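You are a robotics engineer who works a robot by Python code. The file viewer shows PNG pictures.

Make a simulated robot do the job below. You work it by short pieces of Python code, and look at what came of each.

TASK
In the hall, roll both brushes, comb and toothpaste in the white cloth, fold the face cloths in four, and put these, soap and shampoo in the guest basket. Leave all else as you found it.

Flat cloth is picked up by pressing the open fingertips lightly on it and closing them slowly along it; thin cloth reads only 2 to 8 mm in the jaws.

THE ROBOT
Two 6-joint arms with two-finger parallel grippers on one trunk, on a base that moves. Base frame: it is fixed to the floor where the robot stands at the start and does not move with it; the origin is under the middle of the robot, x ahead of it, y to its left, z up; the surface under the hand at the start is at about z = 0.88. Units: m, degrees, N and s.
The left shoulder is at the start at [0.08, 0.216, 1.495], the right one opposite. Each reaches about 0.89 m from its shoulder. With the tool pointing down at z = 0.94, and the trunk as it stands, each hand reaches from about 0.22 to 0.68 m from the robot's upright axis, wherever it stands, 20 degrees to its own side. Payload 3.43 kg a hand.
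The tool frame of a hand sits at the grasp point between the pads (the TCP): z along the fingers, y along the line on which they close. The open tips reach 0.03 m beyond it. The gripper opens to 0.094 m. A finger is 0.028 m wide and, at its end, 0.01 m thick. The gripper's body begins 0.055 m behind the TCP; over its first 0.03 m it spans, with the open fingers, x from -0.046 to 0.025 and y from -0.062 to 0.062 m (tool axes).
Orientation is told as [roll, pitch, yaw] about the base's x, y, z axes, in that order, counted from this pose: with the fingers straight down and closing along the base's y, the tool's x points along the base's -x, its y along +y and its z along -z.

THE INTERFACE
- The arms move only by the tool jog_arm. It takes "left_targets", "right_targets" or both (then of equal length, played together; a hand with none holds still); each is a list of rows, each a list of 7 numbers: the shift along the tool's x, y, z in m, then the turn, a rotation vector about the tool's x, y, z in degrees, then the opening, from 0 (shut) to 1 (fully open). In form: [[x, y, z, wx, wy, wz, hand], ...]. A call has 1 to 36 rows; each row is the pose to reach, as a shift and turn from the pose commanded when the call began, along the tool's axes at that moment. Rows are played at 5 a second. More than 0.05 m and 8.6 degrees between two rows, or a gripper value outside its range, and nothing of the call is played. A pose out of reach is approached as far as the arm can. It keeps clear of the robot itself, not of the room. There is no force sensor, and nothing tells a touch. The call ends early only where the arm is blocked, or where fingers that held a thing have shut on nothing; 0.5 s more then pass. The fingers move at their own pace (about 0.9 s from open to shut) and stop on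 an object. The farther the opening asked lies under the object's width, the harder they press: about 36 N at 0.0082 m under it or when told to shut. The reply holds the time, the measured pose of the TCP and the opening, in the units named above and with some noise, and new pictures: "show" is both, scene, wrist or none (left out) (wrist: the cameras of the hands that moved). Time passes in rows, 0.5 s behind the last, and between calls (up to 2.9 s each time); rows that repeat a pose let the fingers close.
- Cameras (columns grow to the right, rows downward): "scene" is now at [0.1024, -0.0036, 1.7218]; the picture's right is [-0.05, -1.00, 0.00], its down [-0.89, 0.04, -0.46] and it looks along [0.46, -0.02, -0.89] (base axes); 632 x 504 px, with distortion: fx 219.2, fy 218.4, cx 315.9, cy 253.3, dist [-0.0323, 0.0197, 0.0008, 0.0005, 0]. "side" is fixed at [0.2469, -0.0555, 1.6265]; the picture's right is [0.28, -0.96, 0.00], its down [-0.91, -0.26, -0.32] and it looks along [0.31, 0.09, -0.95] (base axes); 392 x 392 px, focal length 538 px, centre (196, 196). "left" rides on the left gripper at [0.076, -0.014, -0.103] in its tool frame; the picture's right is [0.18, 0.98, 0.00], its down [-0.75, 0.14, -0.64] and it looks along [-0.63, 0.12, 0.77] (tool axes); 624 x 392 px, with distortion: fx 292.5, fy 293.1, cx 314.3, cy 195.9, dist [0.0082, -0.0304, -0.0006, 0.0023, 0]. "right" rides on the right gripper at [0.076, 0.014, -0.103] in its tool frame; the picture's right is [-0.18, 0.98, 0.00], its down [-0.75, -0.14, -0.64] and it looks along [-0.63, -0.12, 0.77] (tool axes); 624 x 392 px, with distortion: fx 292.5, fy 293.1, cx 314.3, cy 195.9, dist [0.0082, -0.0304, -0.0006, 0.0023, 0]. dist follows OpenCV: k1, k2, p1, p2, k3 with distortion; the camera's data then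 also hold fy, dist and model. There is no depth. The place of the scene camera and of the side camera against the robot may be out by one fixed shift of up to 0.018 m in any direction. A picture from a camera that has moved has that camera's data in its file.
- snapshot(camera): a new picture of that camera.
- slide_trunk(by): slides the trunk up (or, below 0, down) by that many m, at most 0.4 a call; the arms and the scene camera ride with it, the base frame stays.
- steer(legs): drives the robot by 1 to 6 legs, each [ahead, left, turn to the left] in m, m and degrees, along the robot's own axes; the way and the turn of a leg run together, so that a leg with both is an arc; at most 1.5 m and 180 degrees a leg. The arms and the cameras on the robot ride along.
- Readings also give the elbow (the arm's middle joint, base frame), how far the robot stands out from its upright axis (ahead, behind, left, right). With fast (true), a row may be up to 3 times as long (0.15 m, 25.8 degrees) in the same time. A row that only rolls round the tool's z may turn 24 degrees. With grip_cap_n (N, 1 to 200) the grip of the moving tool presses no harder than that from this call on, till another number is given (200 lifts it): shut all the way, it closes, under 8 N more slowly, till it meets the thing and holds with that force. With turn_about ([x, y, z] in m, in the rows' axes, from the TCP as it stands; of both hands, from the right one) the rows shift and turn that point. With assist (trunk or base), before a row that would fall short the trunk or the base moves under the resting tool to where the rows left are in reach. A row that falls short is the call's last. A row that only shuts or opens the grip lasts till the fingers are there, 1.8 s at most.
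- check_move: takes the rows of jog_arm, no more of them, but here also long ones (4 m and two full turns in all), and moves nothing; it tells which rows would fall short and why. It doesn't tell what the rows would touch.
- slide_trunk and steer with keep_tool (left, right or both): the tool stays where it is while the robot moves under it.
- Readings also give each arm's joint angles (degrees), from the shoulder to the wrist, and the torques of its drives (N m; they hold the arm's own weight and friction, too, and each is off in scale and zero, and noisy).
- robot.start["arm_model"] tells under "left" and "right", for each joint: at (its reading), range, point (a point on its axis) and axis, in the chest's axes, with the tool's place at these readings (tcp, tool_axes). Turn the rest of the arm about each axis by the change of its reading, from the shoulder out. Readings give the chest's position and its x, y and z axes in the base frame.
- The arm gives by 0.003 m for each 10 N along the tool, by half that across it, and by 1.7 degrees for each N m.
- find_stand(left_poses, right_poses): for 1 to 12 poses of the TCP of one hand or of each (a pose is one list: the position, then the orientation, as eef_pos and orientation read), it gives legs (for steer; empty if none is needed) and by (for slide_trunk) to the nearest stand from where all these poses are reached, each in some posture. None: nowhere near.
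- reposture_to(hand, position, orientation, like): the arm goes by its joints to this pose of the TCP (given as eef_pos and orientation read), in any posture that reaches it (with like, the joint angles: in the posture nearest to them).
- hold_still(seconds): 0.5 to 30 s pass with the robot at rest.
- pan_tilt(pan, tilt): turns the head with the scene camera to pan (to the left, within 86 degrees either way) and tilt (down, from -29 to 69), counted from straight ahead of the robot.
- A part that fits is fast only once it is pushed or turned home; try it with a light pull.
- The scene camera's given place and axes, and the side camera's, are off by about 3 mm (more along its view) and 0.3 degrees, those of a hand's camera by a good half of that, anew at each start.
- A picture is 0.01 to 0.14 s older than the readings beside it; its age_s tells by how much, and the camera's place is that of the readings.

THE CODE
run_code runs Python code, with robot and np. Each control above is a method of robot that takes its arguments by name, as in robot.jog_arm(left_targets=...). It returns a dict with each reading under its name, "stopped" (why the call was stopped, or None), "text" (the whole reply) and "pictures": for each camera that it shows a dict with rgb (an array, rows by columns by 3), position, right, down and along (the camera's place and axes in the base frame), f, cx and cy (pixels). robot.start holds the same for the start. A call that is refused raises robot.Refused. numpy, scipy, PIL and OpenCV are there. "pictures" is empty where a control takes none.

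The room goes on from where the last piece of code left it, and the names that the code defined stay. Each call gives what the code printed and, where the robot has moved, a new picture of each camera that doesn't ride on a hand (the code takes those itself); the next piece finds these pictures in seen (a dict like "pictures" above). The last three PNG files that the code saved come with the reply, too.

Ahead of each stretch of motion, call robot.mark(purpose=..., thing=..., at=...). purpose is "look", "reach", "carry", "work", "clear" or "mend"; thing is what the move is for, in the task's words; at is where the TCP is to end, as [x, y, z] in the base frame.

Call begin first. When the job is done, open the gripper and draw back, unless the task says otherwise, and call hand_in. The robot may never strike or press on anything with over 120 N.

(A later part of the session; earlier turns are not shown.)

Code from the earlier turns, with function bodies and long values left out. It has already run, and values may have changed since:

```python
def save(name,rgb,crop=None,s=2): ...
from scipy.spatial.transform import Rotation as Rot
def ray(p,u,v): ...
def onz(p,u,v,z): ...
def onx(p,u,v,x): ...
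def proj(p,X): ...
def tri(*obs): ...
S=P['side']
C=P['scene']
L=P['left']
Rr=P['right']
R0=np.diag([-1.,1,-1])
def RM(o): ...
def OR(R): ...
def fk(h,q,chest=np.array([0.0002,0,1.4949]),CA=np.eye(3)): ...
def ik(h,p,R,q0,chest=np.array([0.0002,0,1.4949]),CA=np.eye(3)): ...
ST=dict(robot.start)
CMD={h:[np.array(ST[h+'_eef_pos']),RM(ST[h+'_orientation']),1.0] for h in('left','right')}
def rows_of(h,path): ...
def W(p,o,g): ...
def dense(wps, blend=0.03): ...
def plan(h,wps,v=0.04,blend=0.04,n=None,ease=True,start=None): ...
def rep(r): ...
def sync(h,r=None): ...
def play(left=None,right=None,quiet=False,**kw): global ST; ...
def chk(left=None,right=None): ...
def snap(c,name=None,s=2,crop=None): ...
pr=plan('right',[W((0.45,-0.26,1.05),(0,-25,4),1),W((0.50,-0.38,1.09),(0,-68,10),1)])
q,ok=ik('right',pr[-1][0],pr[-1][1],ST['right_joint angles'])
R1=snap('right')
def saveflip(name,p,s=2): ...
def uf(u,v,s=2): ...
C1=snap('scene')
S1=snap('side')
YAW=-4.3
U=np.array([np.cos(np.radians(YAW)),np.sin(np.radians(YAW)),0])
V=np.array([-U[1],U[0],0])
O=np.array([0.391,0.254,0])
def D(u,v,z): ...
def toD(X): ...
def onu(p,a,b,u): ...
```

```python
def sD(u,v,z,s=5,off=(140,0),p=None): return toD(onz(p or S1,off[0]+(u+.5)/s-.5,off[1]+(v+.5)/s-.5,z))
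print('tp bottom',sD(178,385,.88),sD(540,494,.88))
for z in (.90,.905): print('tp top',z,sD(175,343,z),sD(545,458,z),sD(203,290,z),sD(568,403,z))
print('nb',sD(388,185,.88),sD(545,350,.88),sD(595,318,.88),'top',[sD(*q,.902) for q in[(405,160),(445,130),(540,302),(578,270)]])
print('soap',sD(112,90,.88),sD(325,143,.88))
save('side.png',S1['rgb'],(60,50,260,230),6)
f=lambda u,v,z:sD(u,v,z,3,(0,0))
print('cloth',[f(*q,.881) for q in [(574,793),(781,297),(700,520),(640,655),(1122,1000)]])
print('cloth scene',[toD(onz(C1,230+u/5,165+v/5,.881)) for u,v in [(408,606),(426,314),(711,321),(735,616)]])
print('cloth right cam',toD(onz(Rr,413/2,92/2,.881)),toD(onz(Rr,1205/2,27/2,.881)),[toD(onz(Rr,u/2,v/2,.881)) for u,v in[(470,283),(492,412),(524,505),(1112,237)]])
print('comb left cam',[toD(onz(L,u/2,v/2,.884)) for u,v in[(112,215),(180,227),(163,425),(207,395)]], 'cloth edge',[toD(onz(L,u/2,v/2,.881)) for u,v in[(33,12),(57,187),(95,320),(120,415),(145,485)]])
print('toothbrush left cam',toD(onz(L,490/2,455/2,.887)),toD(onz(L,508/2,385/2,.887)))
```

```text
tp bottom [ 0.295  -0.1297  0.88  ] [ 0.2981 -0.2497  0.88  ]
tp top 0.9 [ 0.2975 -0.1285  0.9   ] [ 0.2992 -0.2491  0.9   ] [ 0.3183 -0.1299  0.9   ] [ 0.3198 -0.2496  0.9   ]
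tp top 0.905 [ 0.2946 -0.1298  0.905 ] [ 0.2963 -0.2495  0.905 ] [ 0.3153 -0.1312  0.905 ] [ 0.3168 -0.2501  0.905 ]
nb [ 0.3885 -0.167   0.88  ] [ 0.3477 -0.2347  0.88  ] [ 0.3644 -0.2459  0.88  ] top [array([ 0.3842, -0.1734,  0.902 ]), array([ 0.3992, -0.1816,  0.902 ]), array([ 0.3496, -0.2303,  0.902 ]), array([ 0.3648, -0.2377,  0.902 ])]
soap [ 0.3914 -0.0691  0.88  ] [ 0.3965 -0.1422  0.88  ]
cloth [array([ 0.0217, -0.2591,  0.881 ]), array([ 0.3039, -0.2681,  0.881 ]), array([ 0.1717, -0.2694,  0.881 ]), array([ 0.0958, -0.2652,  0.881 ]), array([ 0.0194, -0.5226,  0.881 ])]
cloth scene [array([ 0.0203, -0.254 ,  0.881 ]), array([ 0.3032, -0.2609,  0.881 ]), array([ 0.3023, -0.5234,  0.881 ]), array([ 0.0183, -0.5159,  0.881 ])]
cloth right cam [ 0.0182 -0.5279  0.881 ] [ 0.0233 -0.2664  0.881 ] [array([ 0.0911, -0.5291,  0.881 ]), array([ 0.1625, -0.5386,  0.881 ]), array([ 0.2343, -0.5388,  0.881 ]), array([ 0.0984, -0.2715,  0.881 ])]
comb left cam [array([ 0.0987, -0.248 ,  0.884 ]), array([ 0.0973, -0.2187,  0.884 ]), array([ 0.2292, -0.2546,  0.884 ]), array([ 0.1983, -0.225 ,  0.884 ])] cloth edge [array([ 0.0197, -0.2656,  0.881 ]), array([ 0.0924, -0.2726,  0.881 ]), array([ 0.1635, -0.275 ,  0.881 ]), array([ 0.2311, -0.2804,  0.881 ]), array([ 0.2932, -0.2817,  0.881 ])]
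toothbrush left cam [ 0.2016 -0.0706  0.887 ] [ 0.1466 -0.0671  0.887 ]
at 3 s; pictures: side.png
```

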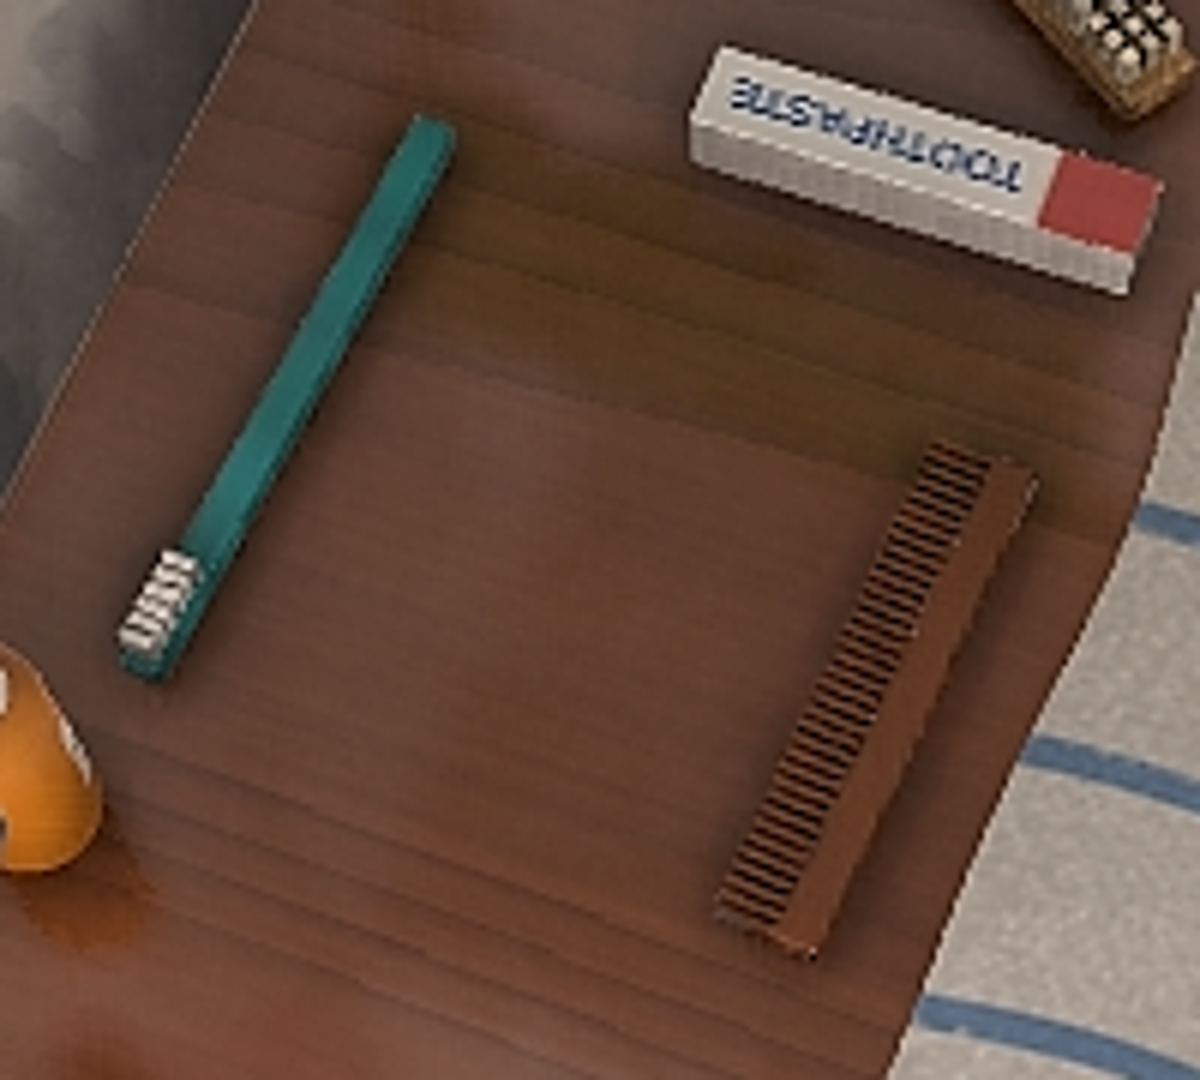

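```python
def Rx(a): return Rot.from_euler('x',a,degrees=True).as_matrix()
def Ry(a): return Rot.from_euler('y',a,degrees=True).as_matrix()
def Rz(a): return Rot.from_euler('z',a,degrees=True).as_matrix()
def RD(yaw=0,lean=0,side=0): return Rz(YAW)@Rx(side)@Ry(-lean)@Rz(yaw)@R0   # lean toward robot about v
def RT(yaw=0,lean=0): return Rz(YAW+yaw)@Ry(-lean)@R0   # lean about the closing axis
def tip(u,v,z,R,g): return (D(u,v,z)-0.03*R[:,2],R,g/0.094)  # pose from fingertip centre, opening in m
g6=lambda u,v,z:sD(u,v,z,6,(60,50))+[0,-0.007,0]
print('tb',g6(418,115,.891),g6(455,127,.891),g6(122,665,.882),g6(165,682,.88))
print('comb',g6(935,440,.885),g6(1038,475,.885),g6(715,912,.885),g6(813,953,.885))
keys={'tb':('left',tip(.195,-.07,.882,RT(-2,0),.03)),'place':('left',tip(.19,-.40,.883,RD(-90),.03)),'placehi':('left',tip(.19,-.40,.95,RD(-90),.03)),
'nb':('left',tip(.375,-.21,.883,RT(-31,42),.09)),'tp':('left',tip(.307,-.197,.885,RD(-90,15),.04)),
'farL':('left',tip(.295,-.305,.88,RT(0,25),.04)),'farR':('right',tip(.295,-.505,.88,RT(-28,30),.04)),
'nearL':('left',tip(.03,-.295,.88,RT(0,10),.04)),'nearR':('right',tip(.03,-.5,.88,RT(0,10),.04)),'nearRv':('right',tip(.06,-.4,.90,RT(0,0),.04)),
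'greenL':('left',tip(.365,-.045,1.12,RD(90,60),.04)),'greenR':('right',tip(.365,-.23,1.12,RD(90,60),.04)),
'greyL':('left',tip(.365,-.61,1.12,RD(-90,60),.04)),'greyR':('right',tip(.365,-.79,1.12,RD(-90,60),.04)),
'soap':('left',tip(.415,-.11,.885,RT(0,35),.09)),'bask':('right',tip(.22,-.66,.9,RT(0,0),.05))}
for dz in(0,-.07,-.12):
    ch=D(-.36,-.40,1.4949+dz);print('dz',dz,ch)
    for k,(h,(p,R,g)) in keys.items():
        q,ok=ik(h,p,R,[0,15,0,85,0,-80,0],ch,Rz(YAW));print('  ',k,ok,q,toD(fk(h,q,ch,Rz(YAW))[2][3]).round(2))
```

```text
tb [ 0.2769 -0.0668  0.891 ] [ 0.2769 -0.0772  0.891 ] [ 0.1105 -0.0553  0.882 ] [ 0.1107 -0.0666  0.88  ]
comb [ 0.2382 -0.2246  0.885 ] [ 0.2381 -0.2524  0.885 ] [ 0.1006 -0.2175  0.885 ] [ 0.0991 -0.2433  0.885 ]
dz 0 [ 0.002  -0.1179  1.4949]
   tb True [ 13.5  22.8   0.   63.3  -0.  -86.1 -15.5] [-0.11 -0.14  1.18]
   place True [-24.6  28.8   0.   53.8   0.  -82.6 -65.4] [-0.09 -0.27  1.2 ]
   placehi True [-24.6  27.    0.   68.9   0.  -95.9 -65.4] [-0.1  -0.27  1.19]
   nb True [  6.1  40.3   0.   20.9  45.6 -34.3 -69.5] [-0.02 -0.16  1.24]
   tp True [ -1.4  31.5   0.   48.2  -0.4 -64.7 -88.5] [-0.06 -0.19  1.21]
   farL True [-14.2  24.4   0.   56.4  -7.1 -56.7  16.9] [-0.1  -0.23  1.18]
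   farR True [-19.4  27.1   0.   50.2 -25.5 -58.6  57.2] [-0.09 -0.55  1.19]
   nearL True [-22.3 -10.2   0.  103.2  -3.8 -83.7  22.4] [-0.31 -0.17  1.13]
   nearR True [-23.2  -9.9   0.  102.9  -3.9 -83.8  23.3] [-0.3  -0.63  1.13]
   nearRv True [-32.4   7.3   0.   88.3   0.  -95.7  32.4] [-0.21 -0.57  1.14]
   greenL True [ 17.5  18.8   0.   91.1  19.1 -52.7  69.2] [-0.14 -0.14  1.16]
   greenR True [-41.1  41.2   0.   53.7 -45.8 -52.6 -34.5] [-0.08 -0.44  1.25]
   greyL True [-43.9  48.8   0.   39.4 -51.4 -50.3 -25.6] [-0.07 -0.39  1.28]
   greyR True [ 21.5  20.7   0.   88.3  23.4 -53.2  64.3] [-0.13 -0.68  1.17]
   soap False [  7.2  46.6   0.   12.5   9.2 -20.5 -14.3] [ 0.01 -0.15  1.27]
   bask True [  5.1  24.8   0.   63.4   0.  -88.2  -5.1] [-0.1  -0.63  1.18]
dz -0.07 [ 0.002  -0.1179  1.4249]
   tb True [ 13.5  21.9   0.   77.3  -0.  -99.2 -15.5] [-0.12 -0.14  1.1 ]
   place True [-24.6  27.    0.   69.4   0.  -96.5 -65.4] [-0.1  -0.27  1.12]
   placehi True [ -24.6   28.1    0.    79.7    0.  -107.8  -65.4] [-0.1  -0.27  1.12]
   nb True [  6.1  29.7   0.   54.1  30.6 -52.4 -49.2] [-0.07 -0.16  1.13]
   tp True [ -1.4  28.8   0.   65.4  -0.4 -79.2 -88.6] [-0.07 -0.19  1.13]
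   farL True [-14.2  22.2   0.   72.5  -6.3 -70.5  15.1] [-0.11 -0.23  1.1 ]
   farR True [-19.4  24.    0.   68.1 -22.7 -72.1  50.6] [-0.11 -0.56  1.11]
   nearL True [-22.3  -9.7   0.  115.3  -3.8 -96.3  21.6] [-0.3  -0.18  1.06]
   nearR True [-23.2  -9.4   0.  115.   -3.9 -96.4  22.5] [-0.3  -0.62  1.06]
   nearRv True [ -32.4    8.4    0.    99.7    0.  -108.    32.4] [-0.2  -0.57  1.07]
   greenL True [ 17.5  22.4   0.   98.8  16.9 -63.5  73.3] [-0.12 -0.13  1.1 ]
   greenR True [-41.1  42.3   0.   64.3 -40.5 -61.2 -44. ] [-0.08 -0.44  1.18]
   greyL True [-43.9  48.2   0.   53.2 -44.4 -59.2 -37.6] [-0.07 -0.39  1.21]
   greyR True [ 21.5  24.1   0.   96.1  20.8 -63.7  69.3] [-0.11 -0.68  1.11]
   soap True [  7.6  39.5   0.   40.5   6.1 -45.4 -10.5] [-0.02 -0.15  1.17]
   bask True [   5.1   24.4    0.    76.7    0.  -101.1   -5.1] [-0.1  -0.63  1.11]
dz -0.12 [ 0.002  -0.1179  1.3749]
   tb True [  13.5   22.9    0.    84.8   -0.  -107.7  -15.5] [-0.11 -0.14  1.06]
   place True [ -24.6   27.7    0.    77.4    0.  -105.1  -65.4] [-0.1  -0.27  1.07]
   placehi False [ -24.6   30.3    0.    85.3    0.  -115.6  -65.4] [-0.08 -0.27  1.08]
   nb True [  6.1  28.2   0.   65.6  27.4 -61.1 -43.4] [-0.08 -0.16  1.07]
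   tp True [ -1.4  29.1   0.   73.9  -0.4 -88.  -88.7] [-0.07 -0.19  1.08]
   farL True [-14.2  22.6   0.   80.9  -6.1 -79.2  14.1] [-0.11 -0.23  1.05]
   farR True [-19.4  24.    0.   77.1 -21.9 -80.4  47.1] [-0.11 -0.56  1.06]
   nearL True [ -22.3   -7.8    0.   122.7   -3.9 -105.7   21. ] [-0.29 -0.18  1.01]
   nearR True [ -23.2   -7.5    0.   122.4   -4.1 -105.7   21.8] [-0.29 -0.62  1.01]
   nearRv False [ -32.4   10.5    0.   106.2    0.  -116.7   32.4] [-0.19 -0.56  1.03]
   greenL True [ 17.5  26.2   0.  102.8  16.  -70.9  75.7] [-0.1  -0.13  1.07]
   greenR True [-41.1  44.6   0.   69.2 -38.3 -66.7 -49.1] [-0.07 -0.43  1.14]
   greyL True [-43.9  49.9   0.   59.  -41.7 -64.6 -43.4] [-0.06 -0.39  1.17]
   greyR True [ 21.5  27.8   0.  100.1  19.7 -70.8  72.1] [-0.09 -0.69  1.07]
   soap True [  7.6  36.9   0.   54.4   5.2 -56.6  -9.1] [-0.04 -0.15  1.11]
   bask True [   5.1   25.7    0.    83.7    0.  -109.4   -5.1] [-0.09 -0.63  1.06]
at 3 s; pictures: none, as the robot has not moved
```

```python
robot.mark(purpose='reach',thing='toothbrush',at=list(D(.19,-.066,.912)))
r=robot.steer(legs=[[0.006,-0.118,-4.3]],keep_tool='both');ST=r;rep(r);print(r['robot x, y, heading'],r['chest axes'],r['stands out'])
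for h in('left','right'): sync(h,r)
Rtb=RT(-3.8,0)
pl=plan('left',[tip(.13,-.058,.992,Rtb,.06),tip(.19,-.066,.975,Rtb,.036)])
play(left=pl)
r=robot.slide_trunk(by=-0.05);ST=r;rep(r)
for h in('left','right'): sync(h,r)
L1=snap('left');saveflip('l.png',L1)
```

```text
left [0.4058, 0.2189, 1.0222] [-0.2, 0.0, -0.2] w 0.094 q [26.7, -1.4, 0.0, 115.4, 0.2, -114.2, -22.6] tq [-1.37, 7.78, 0.68, 9.1, -0.1, 0.03, 0.07]
right [0.5013, -0.3778, 1.0907] [-0.3, -67.8, 10.4] w 0.094 q [12.2, -15.3, 0.0, 117.8, 36.9, -43.3, -39.4] tq [0.52, 7.37, -0.23, 5.71, 0.34, 0.44, -0.16]
t 5.8 stopped None chest [0.0025, -0.1171, 1.4949]
[-0.0009, -0.1173, -4.2] [[0.9973, -0.0728, -0.0002], [0.0728, 0.9973, -0.0004], [0.0002, 0.0004, 1.0]] [0.56, 0.34, 0.43, 0.34]
left [0.5761, 0.1729, 1.0053] [-0.1, 0.1, -8.1] w 0.0367 q [13.8, 21.7, 0.0, 81.9, 0.0, -103.7, -17.7] tq [-0.34, 14.92, 0.45, 9.5, 0.04, 0.13, 0.0]
right [0.5012, -0.3785, 1.0905] [-0.3, -67.8, 10.4] w 0.094 q [12.2, -15.2, 0.0, 117.7, 36.9, -43.3, -39.5] tq [0.17, 6.88, -0.35, 5.75, 0.33, 0.46, -0.15]
t 7.5 stopped None chest [0.0023, -0.1178, 1.4949]
left [0.5758, 0.1734, 0.9557] [-0.1, 0.0, -8.1] w 0.0367 q [13.9, 21.6, 0.0, 82.2, 0.1, -103.7, -17.8] tq [-0.96, 14.69, 0.67, 8.96, -0.06, 0.13, 0.05]
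right [0.5016, -0.3785, 1.0414] [-0.3, -67.8, 10.4] w 0.094 q [12.2, -15.2, 0.0, 117.8, 36.9, -43.5, -39.3] tq [0.03, 6.83, -0.47, 5.64, 0.37, 0.51, -0.16]
t 8.6 stopped None chest [0.0024, -0.1177, 1.4449]
at 9 s; pictures: scene, side, l.png
```

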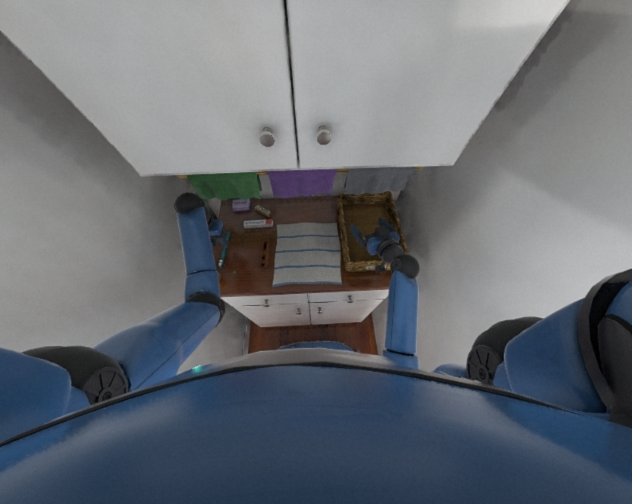

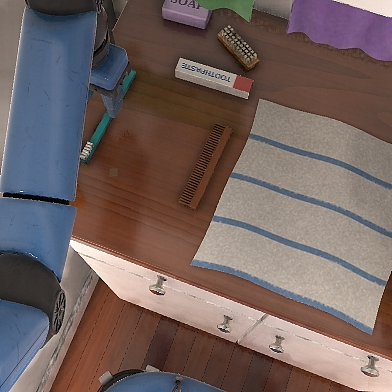

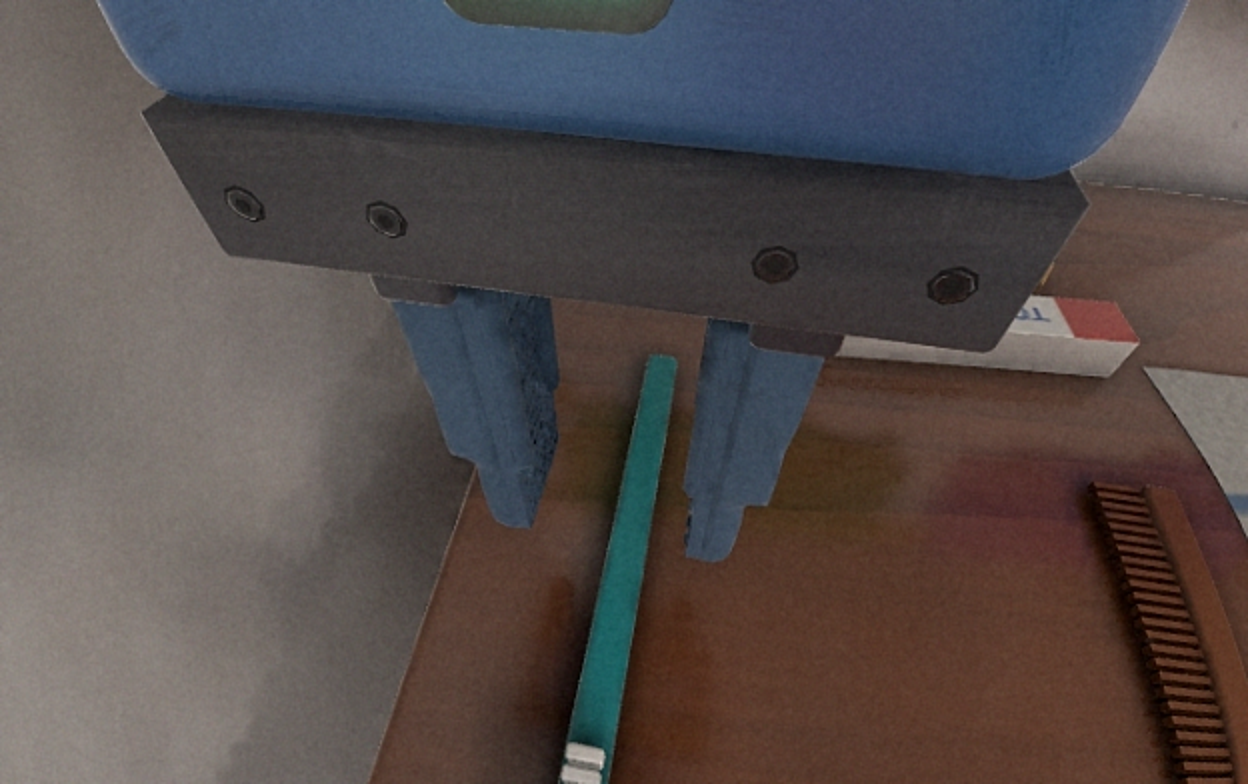

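```python
def fD(p,u,v,z): return toD(onz(p,*uf(u,v),z))
def pf(p,X):
    a=proj(p,X);return np.stack([(623-a[:,0]+.25)*2,(391-a[:,1]+.25)*2],1).round(0)
def toolpt(h,x,y,z,r=None):
    r=r or ST;return np.array(r[h+'_eef_pos'])+RM(r[h+'_orientation'])@np.array([x,y,z])
for x in (0,.005,.008): print(x,pf(L1,[toolpt('left',x,.0184,.03),toolpt('left',x,-.0184,.03)]))
print('tb',[fD(L1,*q,.891) for q in [(650,357),(676,359),(572,735),(620,740)]])
print('comb',[fD(L1,*q,.885) for q in [(1092,485),(1172,489),(1180,780)]])
print('tp',fD(L1,1108,377,.88),fD(L1,1139,343,.904),fD(L1,1117,303,.904),'cloth',fD(L1,1143,367,.881))
print(toD(ST['left_eef_pos']))
```

```text
0 [[548. 480.]
 [688. 503.]]
0.005 [[543. 497.]
 [686. 521.]]
0.008 [[540. 507.]
 [685. 532.]]
tb [array([ 0.2711, -0.0697,  0.891 ]), array([ 0.2713, -0.0799,  0.891 ]), array([ 0.1405, -0.0614,  0.891 ]), array([ 0.1408, -0.0734,  0.891 ])]
comb [array([ 0.2356, -0.226 ,  0.885 ]), array([ 0.2371, -0.2549,  0.885 ]), array([ 0.1452, -0.2194,  0.885 ])]
tp [ 0.2936 -0.2577  0.88  ] [ 0.289  -0.2529  0.904 ] [ 0.3116 -0.2539  0.904 ] cloth [ 0.3005 -0.2747  0.881 ]
[ 0.1903 -0.0665  0.9557]
at 9 s; pictures: none, as the robot has not moved
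```

```python
def grip(h,g,cap=None,n=1,quiet=False):
    kw={'grip_cap_n':cap} if cap else {}
    hs=[h] if isinstance(h,str) else h
    return play(**{k:[(CMD[k][0],CMD[k][1],g/0.094)]*n for k in hs},quiet=quiet,**kw)
def mk(purpose,thing,pose): robot.mark(purpose=purpose,thing=thing,at=[float(x) for x in pose[0]])
Rtb=RT(-3.3,0)
t=tip(.19,-.070,.8825,Rtb,.034);mk('reach','toothbrush',t)
play(left=plan('left',[t],v=0.02),quiet=True)
r=grip('left',0,cap=15)
```

```text
left [0.5753, 0.1705, 0.9117] [-0.1, 0.1, -7.6] w 0.0125 q [13.6, 21.1, 0.0, 75.0, 0.0, -96.2, -17.0] tq [-0.74, 15.3, 0.5, 9.32, -0.05, 0.14, 0.03]
right [0.5016, -0.3785, 1.0408] [-0.3, -67.8, 10.4] w 0.094 q [12.2, -15.2, 0.0, 117.8, 36.9, -43.4, -39.4] tq [0.14, 6.65, -0.21, 5.82, 0.31, 0.46, -0.12]
t 11.7 stopped None chest [0.0025, -0.1177, 1.4449]
at 12 s; pictures: scene, side
```

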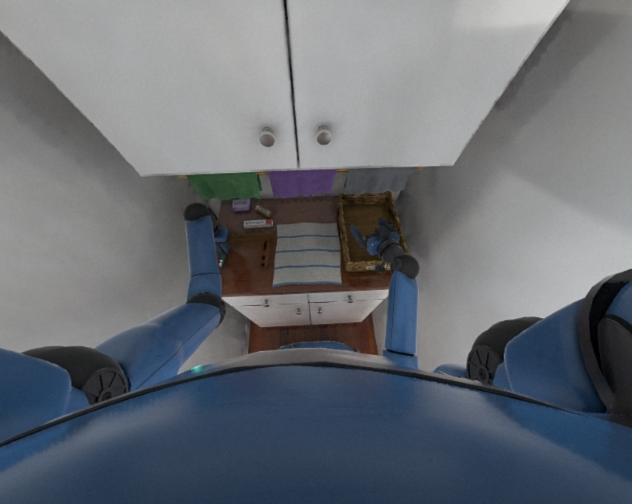

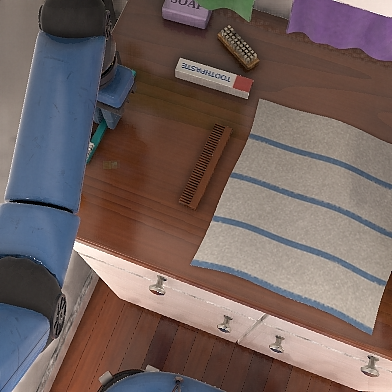

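```python
def dev(h,r=None):
    r=r or ST;d=np.array(r[h+'_eef_pos'])-CMD[h][0]
    return np.array([d@U,d@V,d[2]])*1000,Rot.from_matrix(RM(r[h+'_orientation'])@CMD[h][1].T).as_rotvec(degrees=True).round(1)
CMD['left'][0]=CMD['left'][0]+[0,0,-0.0006]
t=tip(.195,-.401,.8848,RD(-90),0);mk('carry','toothbrush',t)
play(left=plan('left',[tip(.19,-.075,.925,Rtb,0),tip(.195,-.39,.925,RD(-90),0),t],blend=0.05))
print(dev('left'))
L2=snap('left');saveflip('l.png',L2)
```

```text
left [0.5553, -0.1602, 0.9144] [-0.2, -0.1, -94.2] w 0.0125 q [-24.6, 28.2, 0.0, 64.2, 0.1, -92.6, -65.5] tq [-0.34, 16.71, 0.64, 9.77, -0.02, -0.03, 0.06]
right [0.5015, -0.3785, 1.0409] [-0.3, -67.8, 10.4] w 0.094 q [12.2, -15.2, 0.0, 117.8, 36.9, -43.4, -39.4] tq [0.08, 7.0, -0.32, 5.73, 0.32, 0.47, -0.15]
t 15.3 stopped None chest [0.0023, -0.1178, 1.4449]
(array([-0.1063,  0.2849, -0.4   ]), array([-0.1,  0.2,  0.1]))
at 15 s; pictures: scene, side, l.png
```

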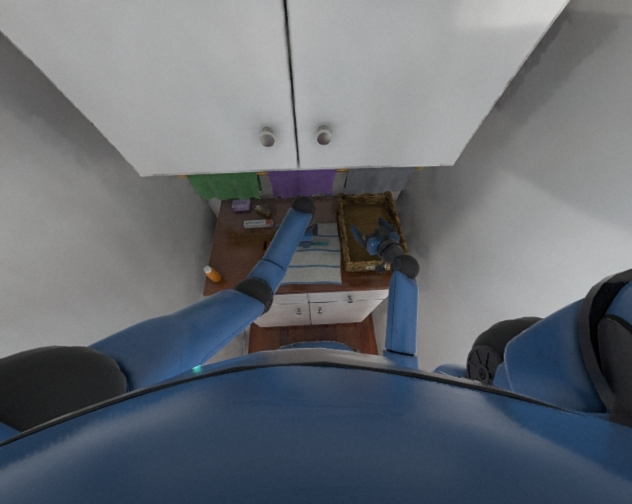

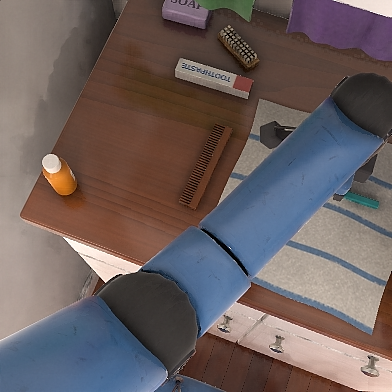

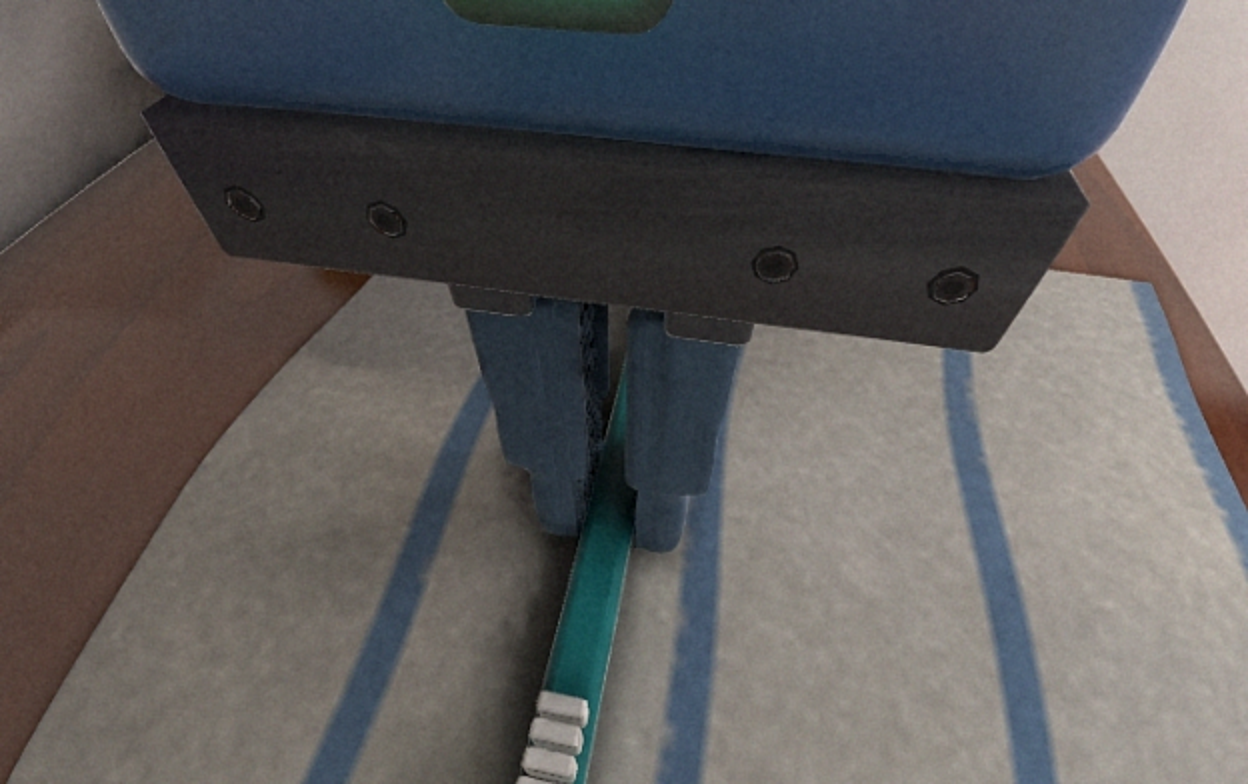

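```python
mk('clear','toothbrush',tip(.195,-.401,.92,RD(-90),.03))
grip('left',.024,quiet=True)
Rc=RT(-3,0)
t=tip(.167,-.237,.90,Rc,.042);mk('reach','comb',t)
play(left=plan('left',[tip(.195,-.398,.925,RD(-90),.028),tip(.167,-.24,.925,Rc,.042),t],blend=0.04))
print(dev('left'))
L2=snap('left');saveflip('l.png',L2)
print(pf(L2,[D(.167,-.2225,.885),D(.167,-.2515,.885),D(.2356,-.226,.885),D(.2371,-.2549,.885)]))
```

```text
left [0.5398, 0.0052, 0.9299] [0.3, 0.1, -7.4] w 0.0413 q [-7.0, 15.5, 0.0, 86.5, -0.3, -102.0, 3.7] tq [-1.08, 13.38, 0.6, 9.6, -0.15, -0.02, 0.0]
right [0.5015, -0.3787, 1.0408] [-0.3, -67.8, 10.4] w 0.094 q [12.2, -15.2, 0.0, 117.8, 36.9, -43.4, -39.4] tq [0.15, 6.68, -0.32, 5.77, 0.31, 0.46, -0.14]
t 19.9 stopped None chest [0.0024, -0.118, 1.4449]
(array([ 0.0359,  0.0572, -0.1   ]), array([ 0.3,  0.1, -0.1]))
[[567. 513.]
 [670. 525.]
 [613. 340.]
 [695. 344.]]
at 20 s; pictures: scene, side, l.png
```

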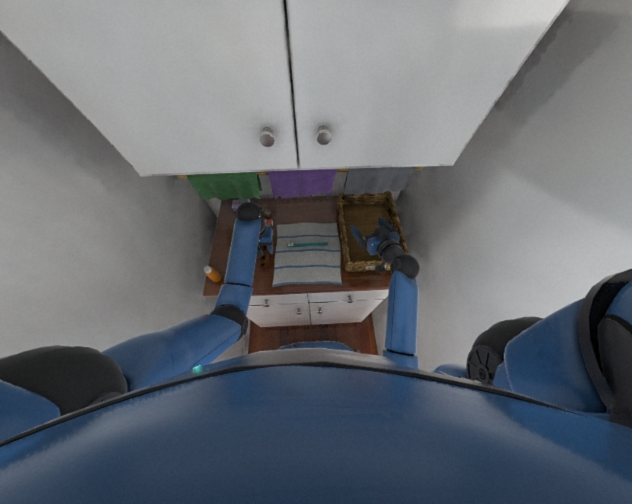

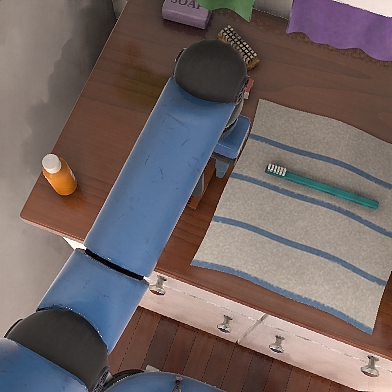

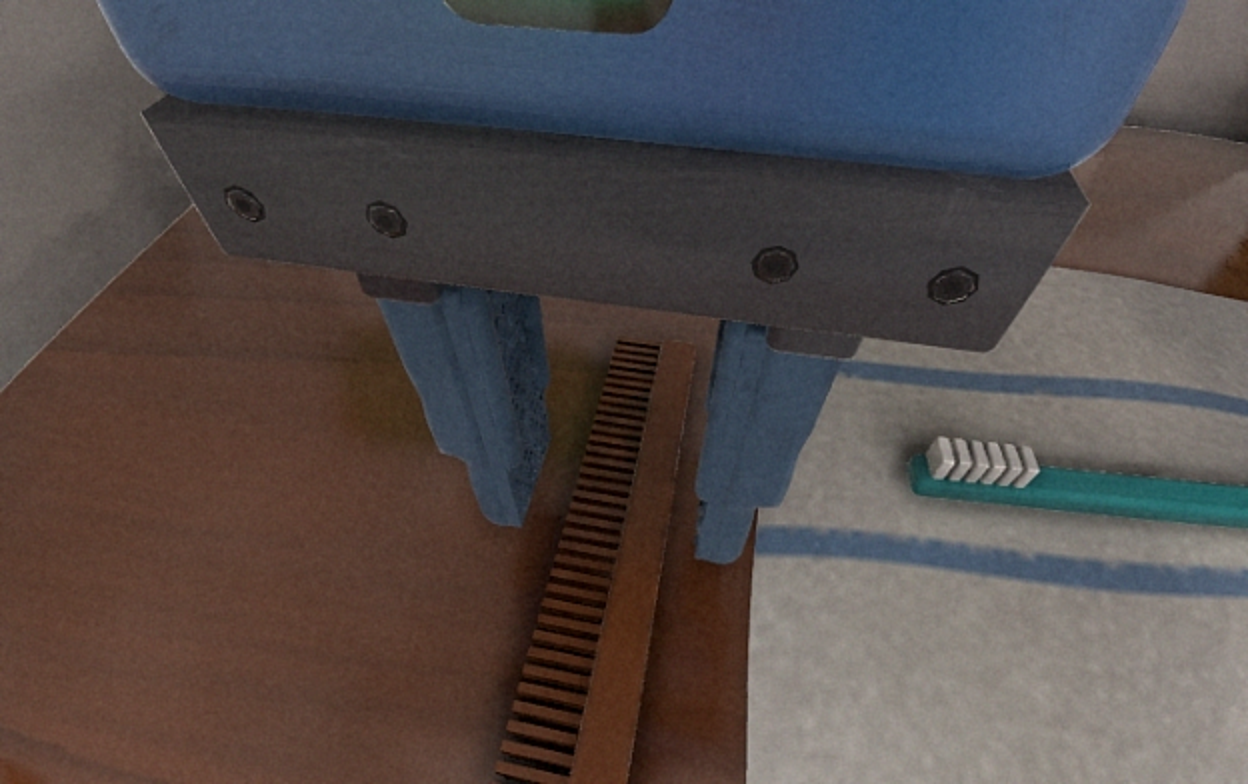

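```python
t=tip(.167,-.237,.8808,Rc,.042);mk('reach','comb',t)
play(left=plan('left',[t],v=0.01),quiet=True);print(dev('left'))
r=grip('left',0,cap=12);print(dev('left'))
L2=snap('left');saveflip('l.png',L2)
```

```text
(array([-0.1636,  0.0422, -0.7   ]), array([ 0.3,  0.1, -0.1]))
left [0.5395, 0.0052, 0.9102] [0.3, 0.1, -7.4] w 0.0285 q [-7.0, 15.2, 0.0, 83.3, -0.3, -98.6, 3.7] tq [-0.59, 13.73, 0.56, 9.16, -0.09, 0.15, 0.03]
right [0.5015, -0.3786, 1.0408] [-0.3, -67.8, 10.4] w 0.094 q [12.2, -15.2, 0.0, 117.8, 36.9, -43.4, -39.4] tq [0.16, 6.69, -0.26, 5.94, 0.3, 0.45, -0.13]
t 22.2 stopped None chest [0.0024, -0.1178, 1.4449]
(array([-0.2633,  0.0347, -0.6   ]), array([ 0.3,  0.1, -0.1]))
at 22 s; pictures: scene, side, l.png
```

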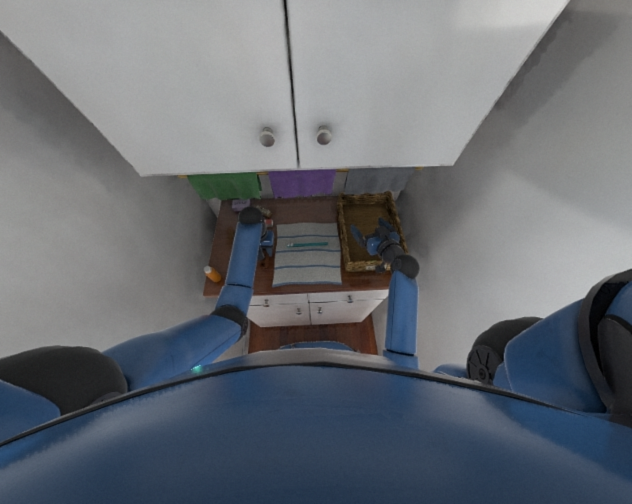

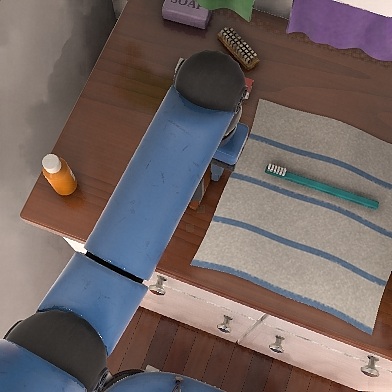

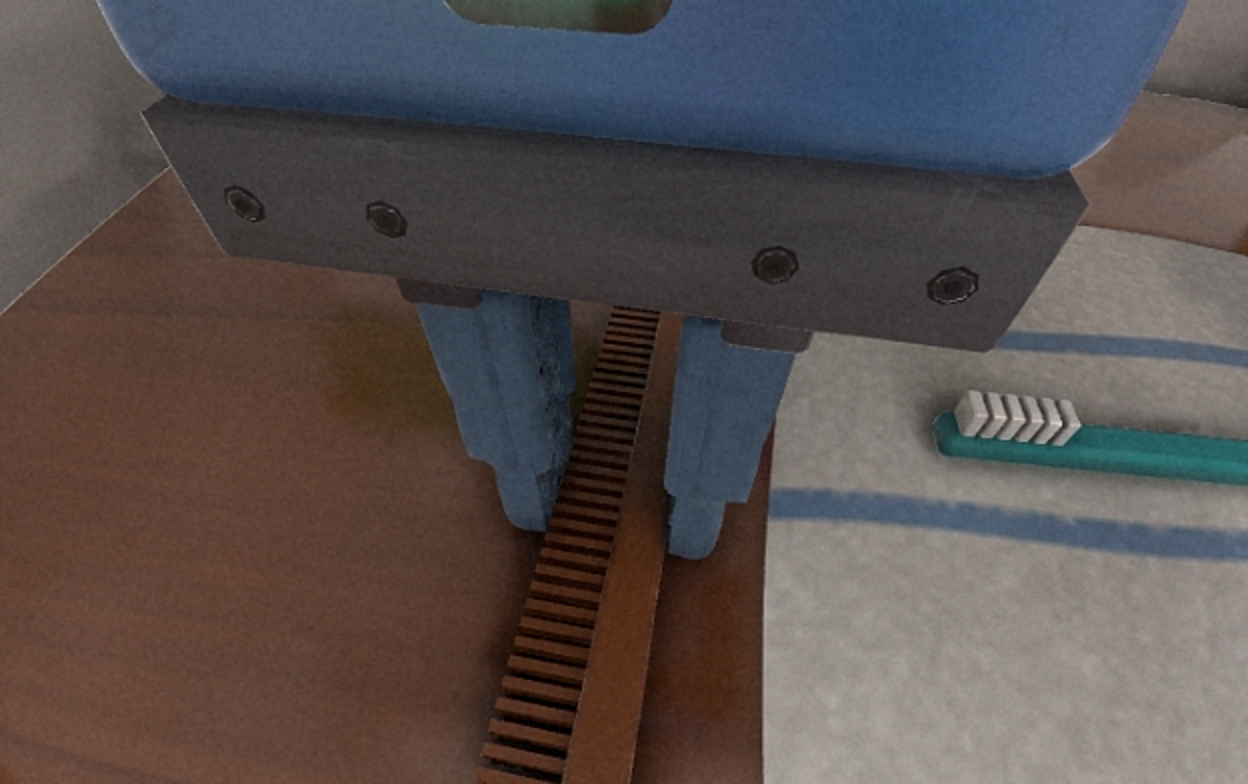

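```python
Rp=RD(-90,20)
t=tip(.172,-.403,.8908,Rp,0);mk('carry','comb',t)
play(left=plan('left',[tip(.167,-.24,.928,Rc,0),tip(.165,-.392,.928,RD(-90,15),0),t],blend=0.04),quiet=True)
print(dev('left'),ST['left_width'])
L2=snap('left');saveflip('l0.png',L2)
if ST['left_width']>0.02:
    mk('clear','comb',tip(.165,-.4,.92,Rp,.04))
    grip('left',.04,quiet=True)
    Rt=RD(-88.5,16)
    t=tip(.296,-.197,.918,Rt,.044);mk('reach','toothpaste',t)
    play(left=plan('left',[tip(.162,-.40,.925,Rp,.04),tip(.25,-.23,.935,Rt,.044),t],blend=0.05))
    L2=snap('left');saveflip('l.png',L2)
```

```text
(array([-0.5955,  0.349 , -0.4908]), array([-0. , -0. , -0.1])) 0.0285
left [0.6622, 0.0365, 0.9467] [15.8, -0.4, -93.0] w 0.0433 q [-1.5, 26.0, 0.0, 72.2, -0.3, -82.4, -87.3] tq [-0.34, 16.59, 0.73, 9.35, -0.04, 0.31, -0.01]
right [0.5012, -0.3785, 1.041] [-0.3, -67.8, 10.4] w 0.094 q [12.2, -15.2, 0.0, 117.8, 36.9, -43.4, -39.4] tq [0.03, 6.81, -0.34, 5.72, 0.3, 0.45, -0.16]
t 28.9 stopped None chest [0.0019, -0.1178, 1.4449]
at 29 s; pictures: scene, side, l0.png, l.png
```

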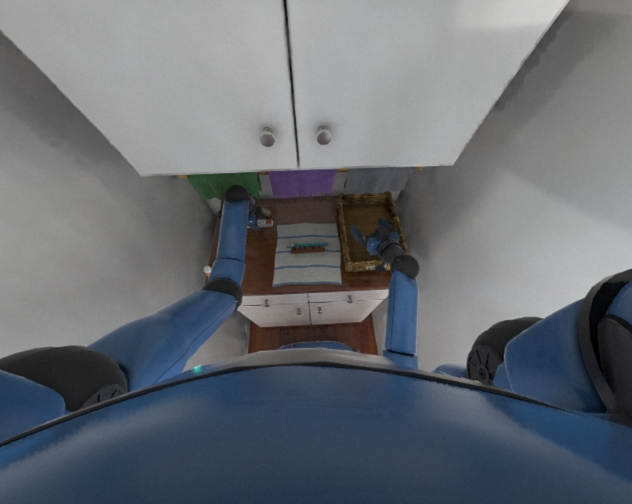

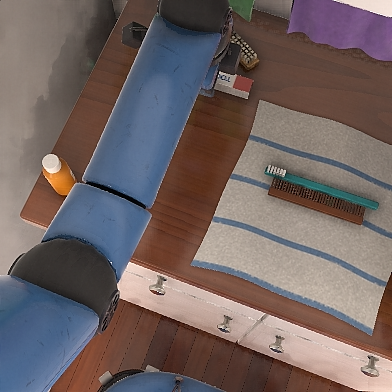

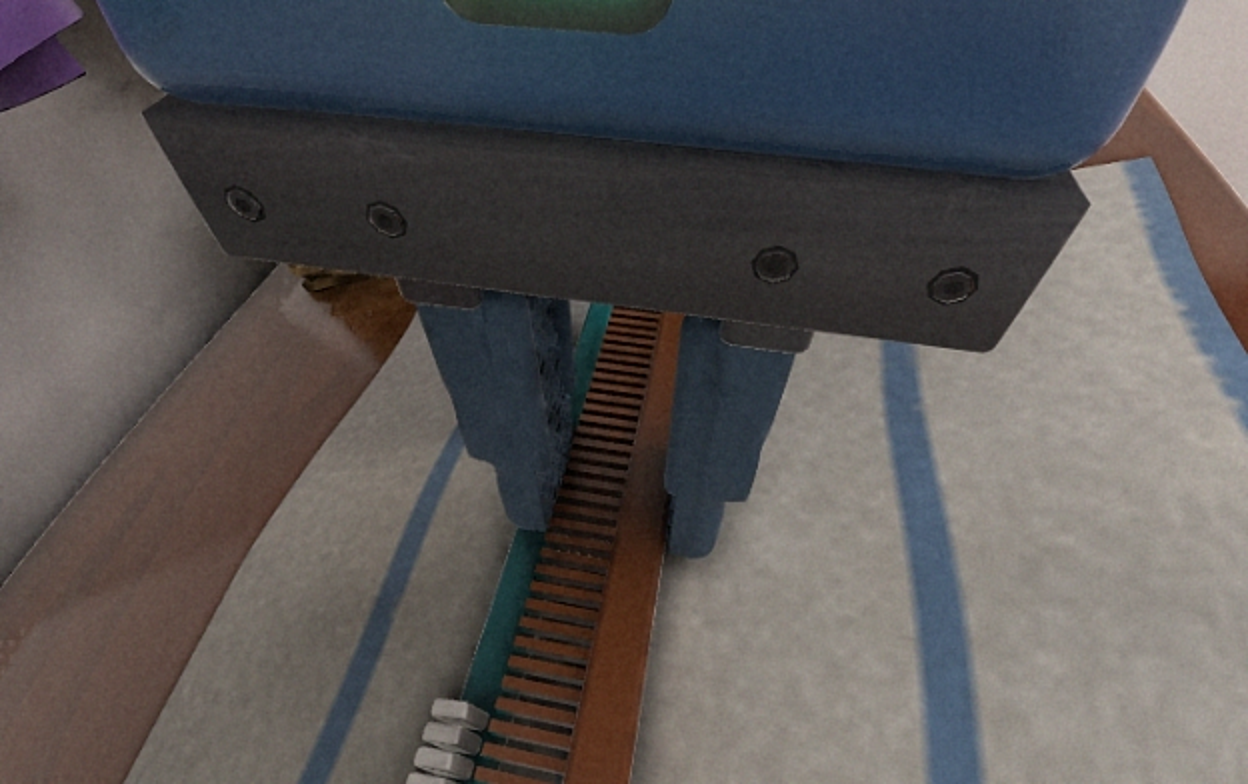

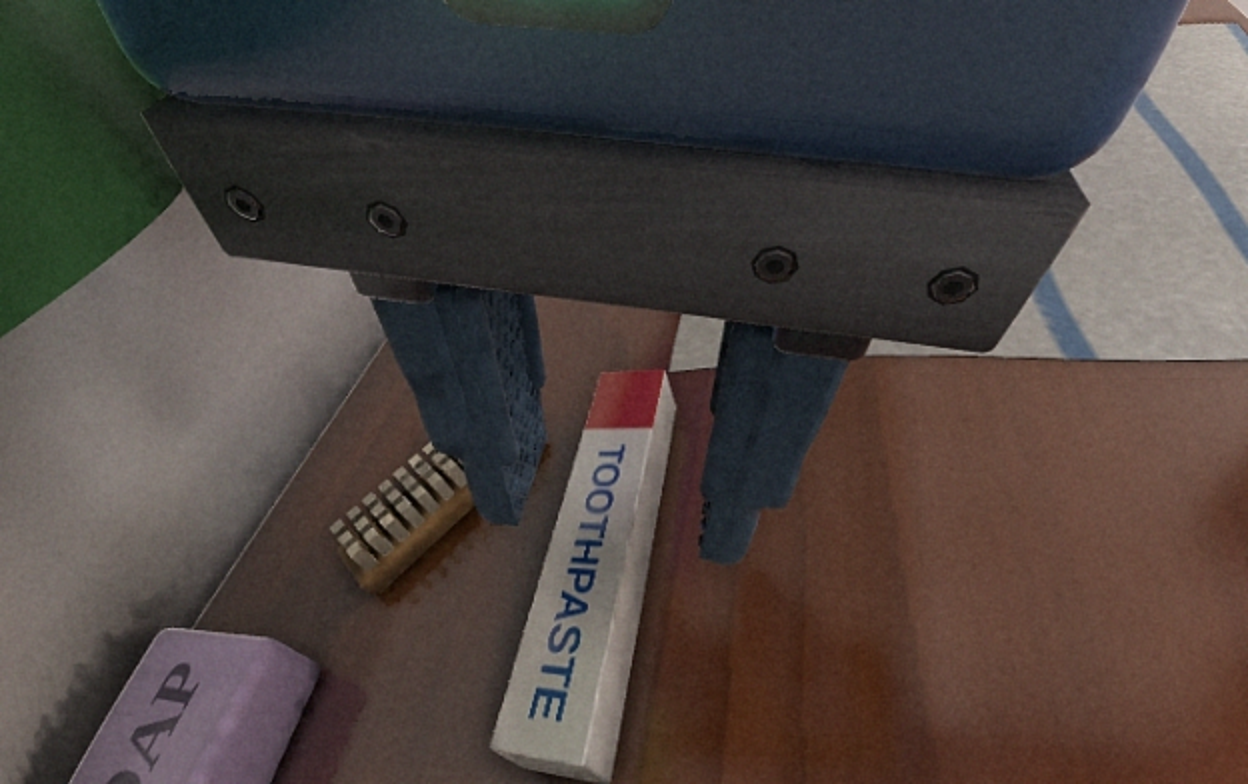

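```python
print('tp top',[fD(L2,*q,.900) for q in [(598,373),(664,370),(491,748),(588,770)]],'bottom',[fD(L2,*q,.88) for q in[(676,403),(611,782)]])
s5=lambda u,v:(S1,140+(u+.5)/5-.5,(v+.5)/5-.5)
for a,b in [((598,373),(568,403)),((664,370),(545,458)),((491,748),(203,290)),((588,770),(175,343))]:
    S2=dict(S1);S2['position']=S1['position']-0.007*V-0.002*U
    X,e=tri((L2,*uf(*a)),(S2,*s5(*b)[1:]));print(toD(X),e)
print('nb',[fD(L2,*q,.88) for q in [(378,594),(545,465)]],[fD(L2,*q,.90) for q in [(333,527),(362,565),(430,445)]])
print('soap',fD(L2,318,667,.88),fD(L2,265,638,.904),fD(L2,163,632,.904))
L2b=L2
S3=snap('side');save('side.png',S3['rgb'],(240,140,392,240),8)
```

```text
tp top [array([ 0.3211, -0.2556,  0.9   ]), array([ 0.2968, -0.2559,  0.9   ]), array([ 0.3184, -0.1379,  0.9   ]), array([ 0.2943, -0.1376,  0.9   ])] bottom [array([ 0.2969, -0.2581,  0.88  ]), array([ 0.295 , -0.1385,  0.88  ])]
[ 0.3204 -0.2564  0.8984] [0.0014, 0.0014]
[ 0.2969 -0.2561  0.9   ] [0.0002, 0.0002]
[ 0.3163 -0.1374  0.902 ] [0.001, 0.001]
[ 0.2924 -0.137   0.9054] [0.0, 0.0]
nb [array([ 0.3866, -0.1765,  0.88  ]), array([ 0.3416, -0.2293,  0.88  ])] [array([ 0.3988, -0.1895,  0.9   ]), array([ 0.3796, -0.1777,  0.9   ]), array([ 0.377 , -0.2232,  0.9   ])]
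soap [ 0.3958 -0.1519  0.88  ] [ 0.3961 -0.152   0.904 ] [ 0.4366 -0.1485  0.904 ]
at 29 s; pictures: side.png
```

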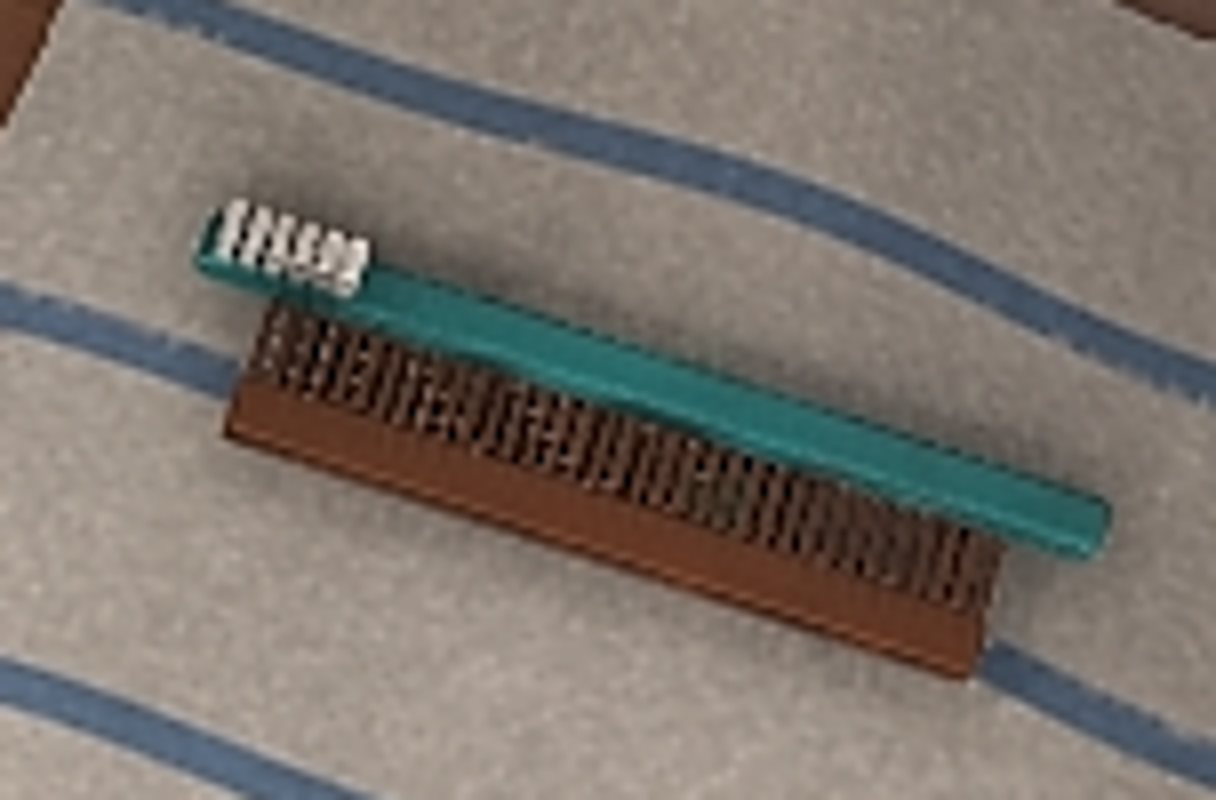

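```python
Rt=RD(-88.8,14)
t=tip(.3085,-.197,.8882,Rt,.038);mk('reach','toothpaste',t)
play(left=plan('left',[tip(.304,-.197,.905,Rt,.038),t],v=0.02),quiet=True)
grip('left',0,cap=7,quiet=True);print(ST['left_width'],dev('left'))
L2=snap('left');saveflip('l0.png',L2)
if 0.018<ST['left_width']<0.032:
    t=tip(.195,-.415,.912,RD(-90,0),0);mk('carry','toothpaste',t)
    play(left=plan('left',[tip(.292,-.2,.93,Rt,0),tip(.2,-.40,.935,RD(-90,0),0),t],blend=0.05))
    L2=snap('left');saveflip('l.png',L2)
```

```text
0.0269 (array([-0.2179, -0.0843,  0.5911]), array([-0. ,  0.1,  0.1]))
left [0.554, -0.1745, 0.941] [-0.1, 0.3, -94.2] w 0.0257 q [-26.2, 29.2, 0.0, 67.5, -0.3, -96.8, -63.9] tq [-0.28, 17.12, 0.65, 9.96, 0.0, 0.08, -0.01]
right [0.5014, -0.3782, 1.0408] [-0.3, -67.8, 10.4] w 0.094 q [12.2, -15.2, 0.0, 117.8, 36.8, -43.4, -39.3] tq [0.2, 7.05, -0.18, 5.62, 0.33, 0.48, -0.16]
t 33.3 stopped None chest [0.0026, -0.1178, 1.4449]
at 33 s; pictures: scene, side, l0.png, l.png
```

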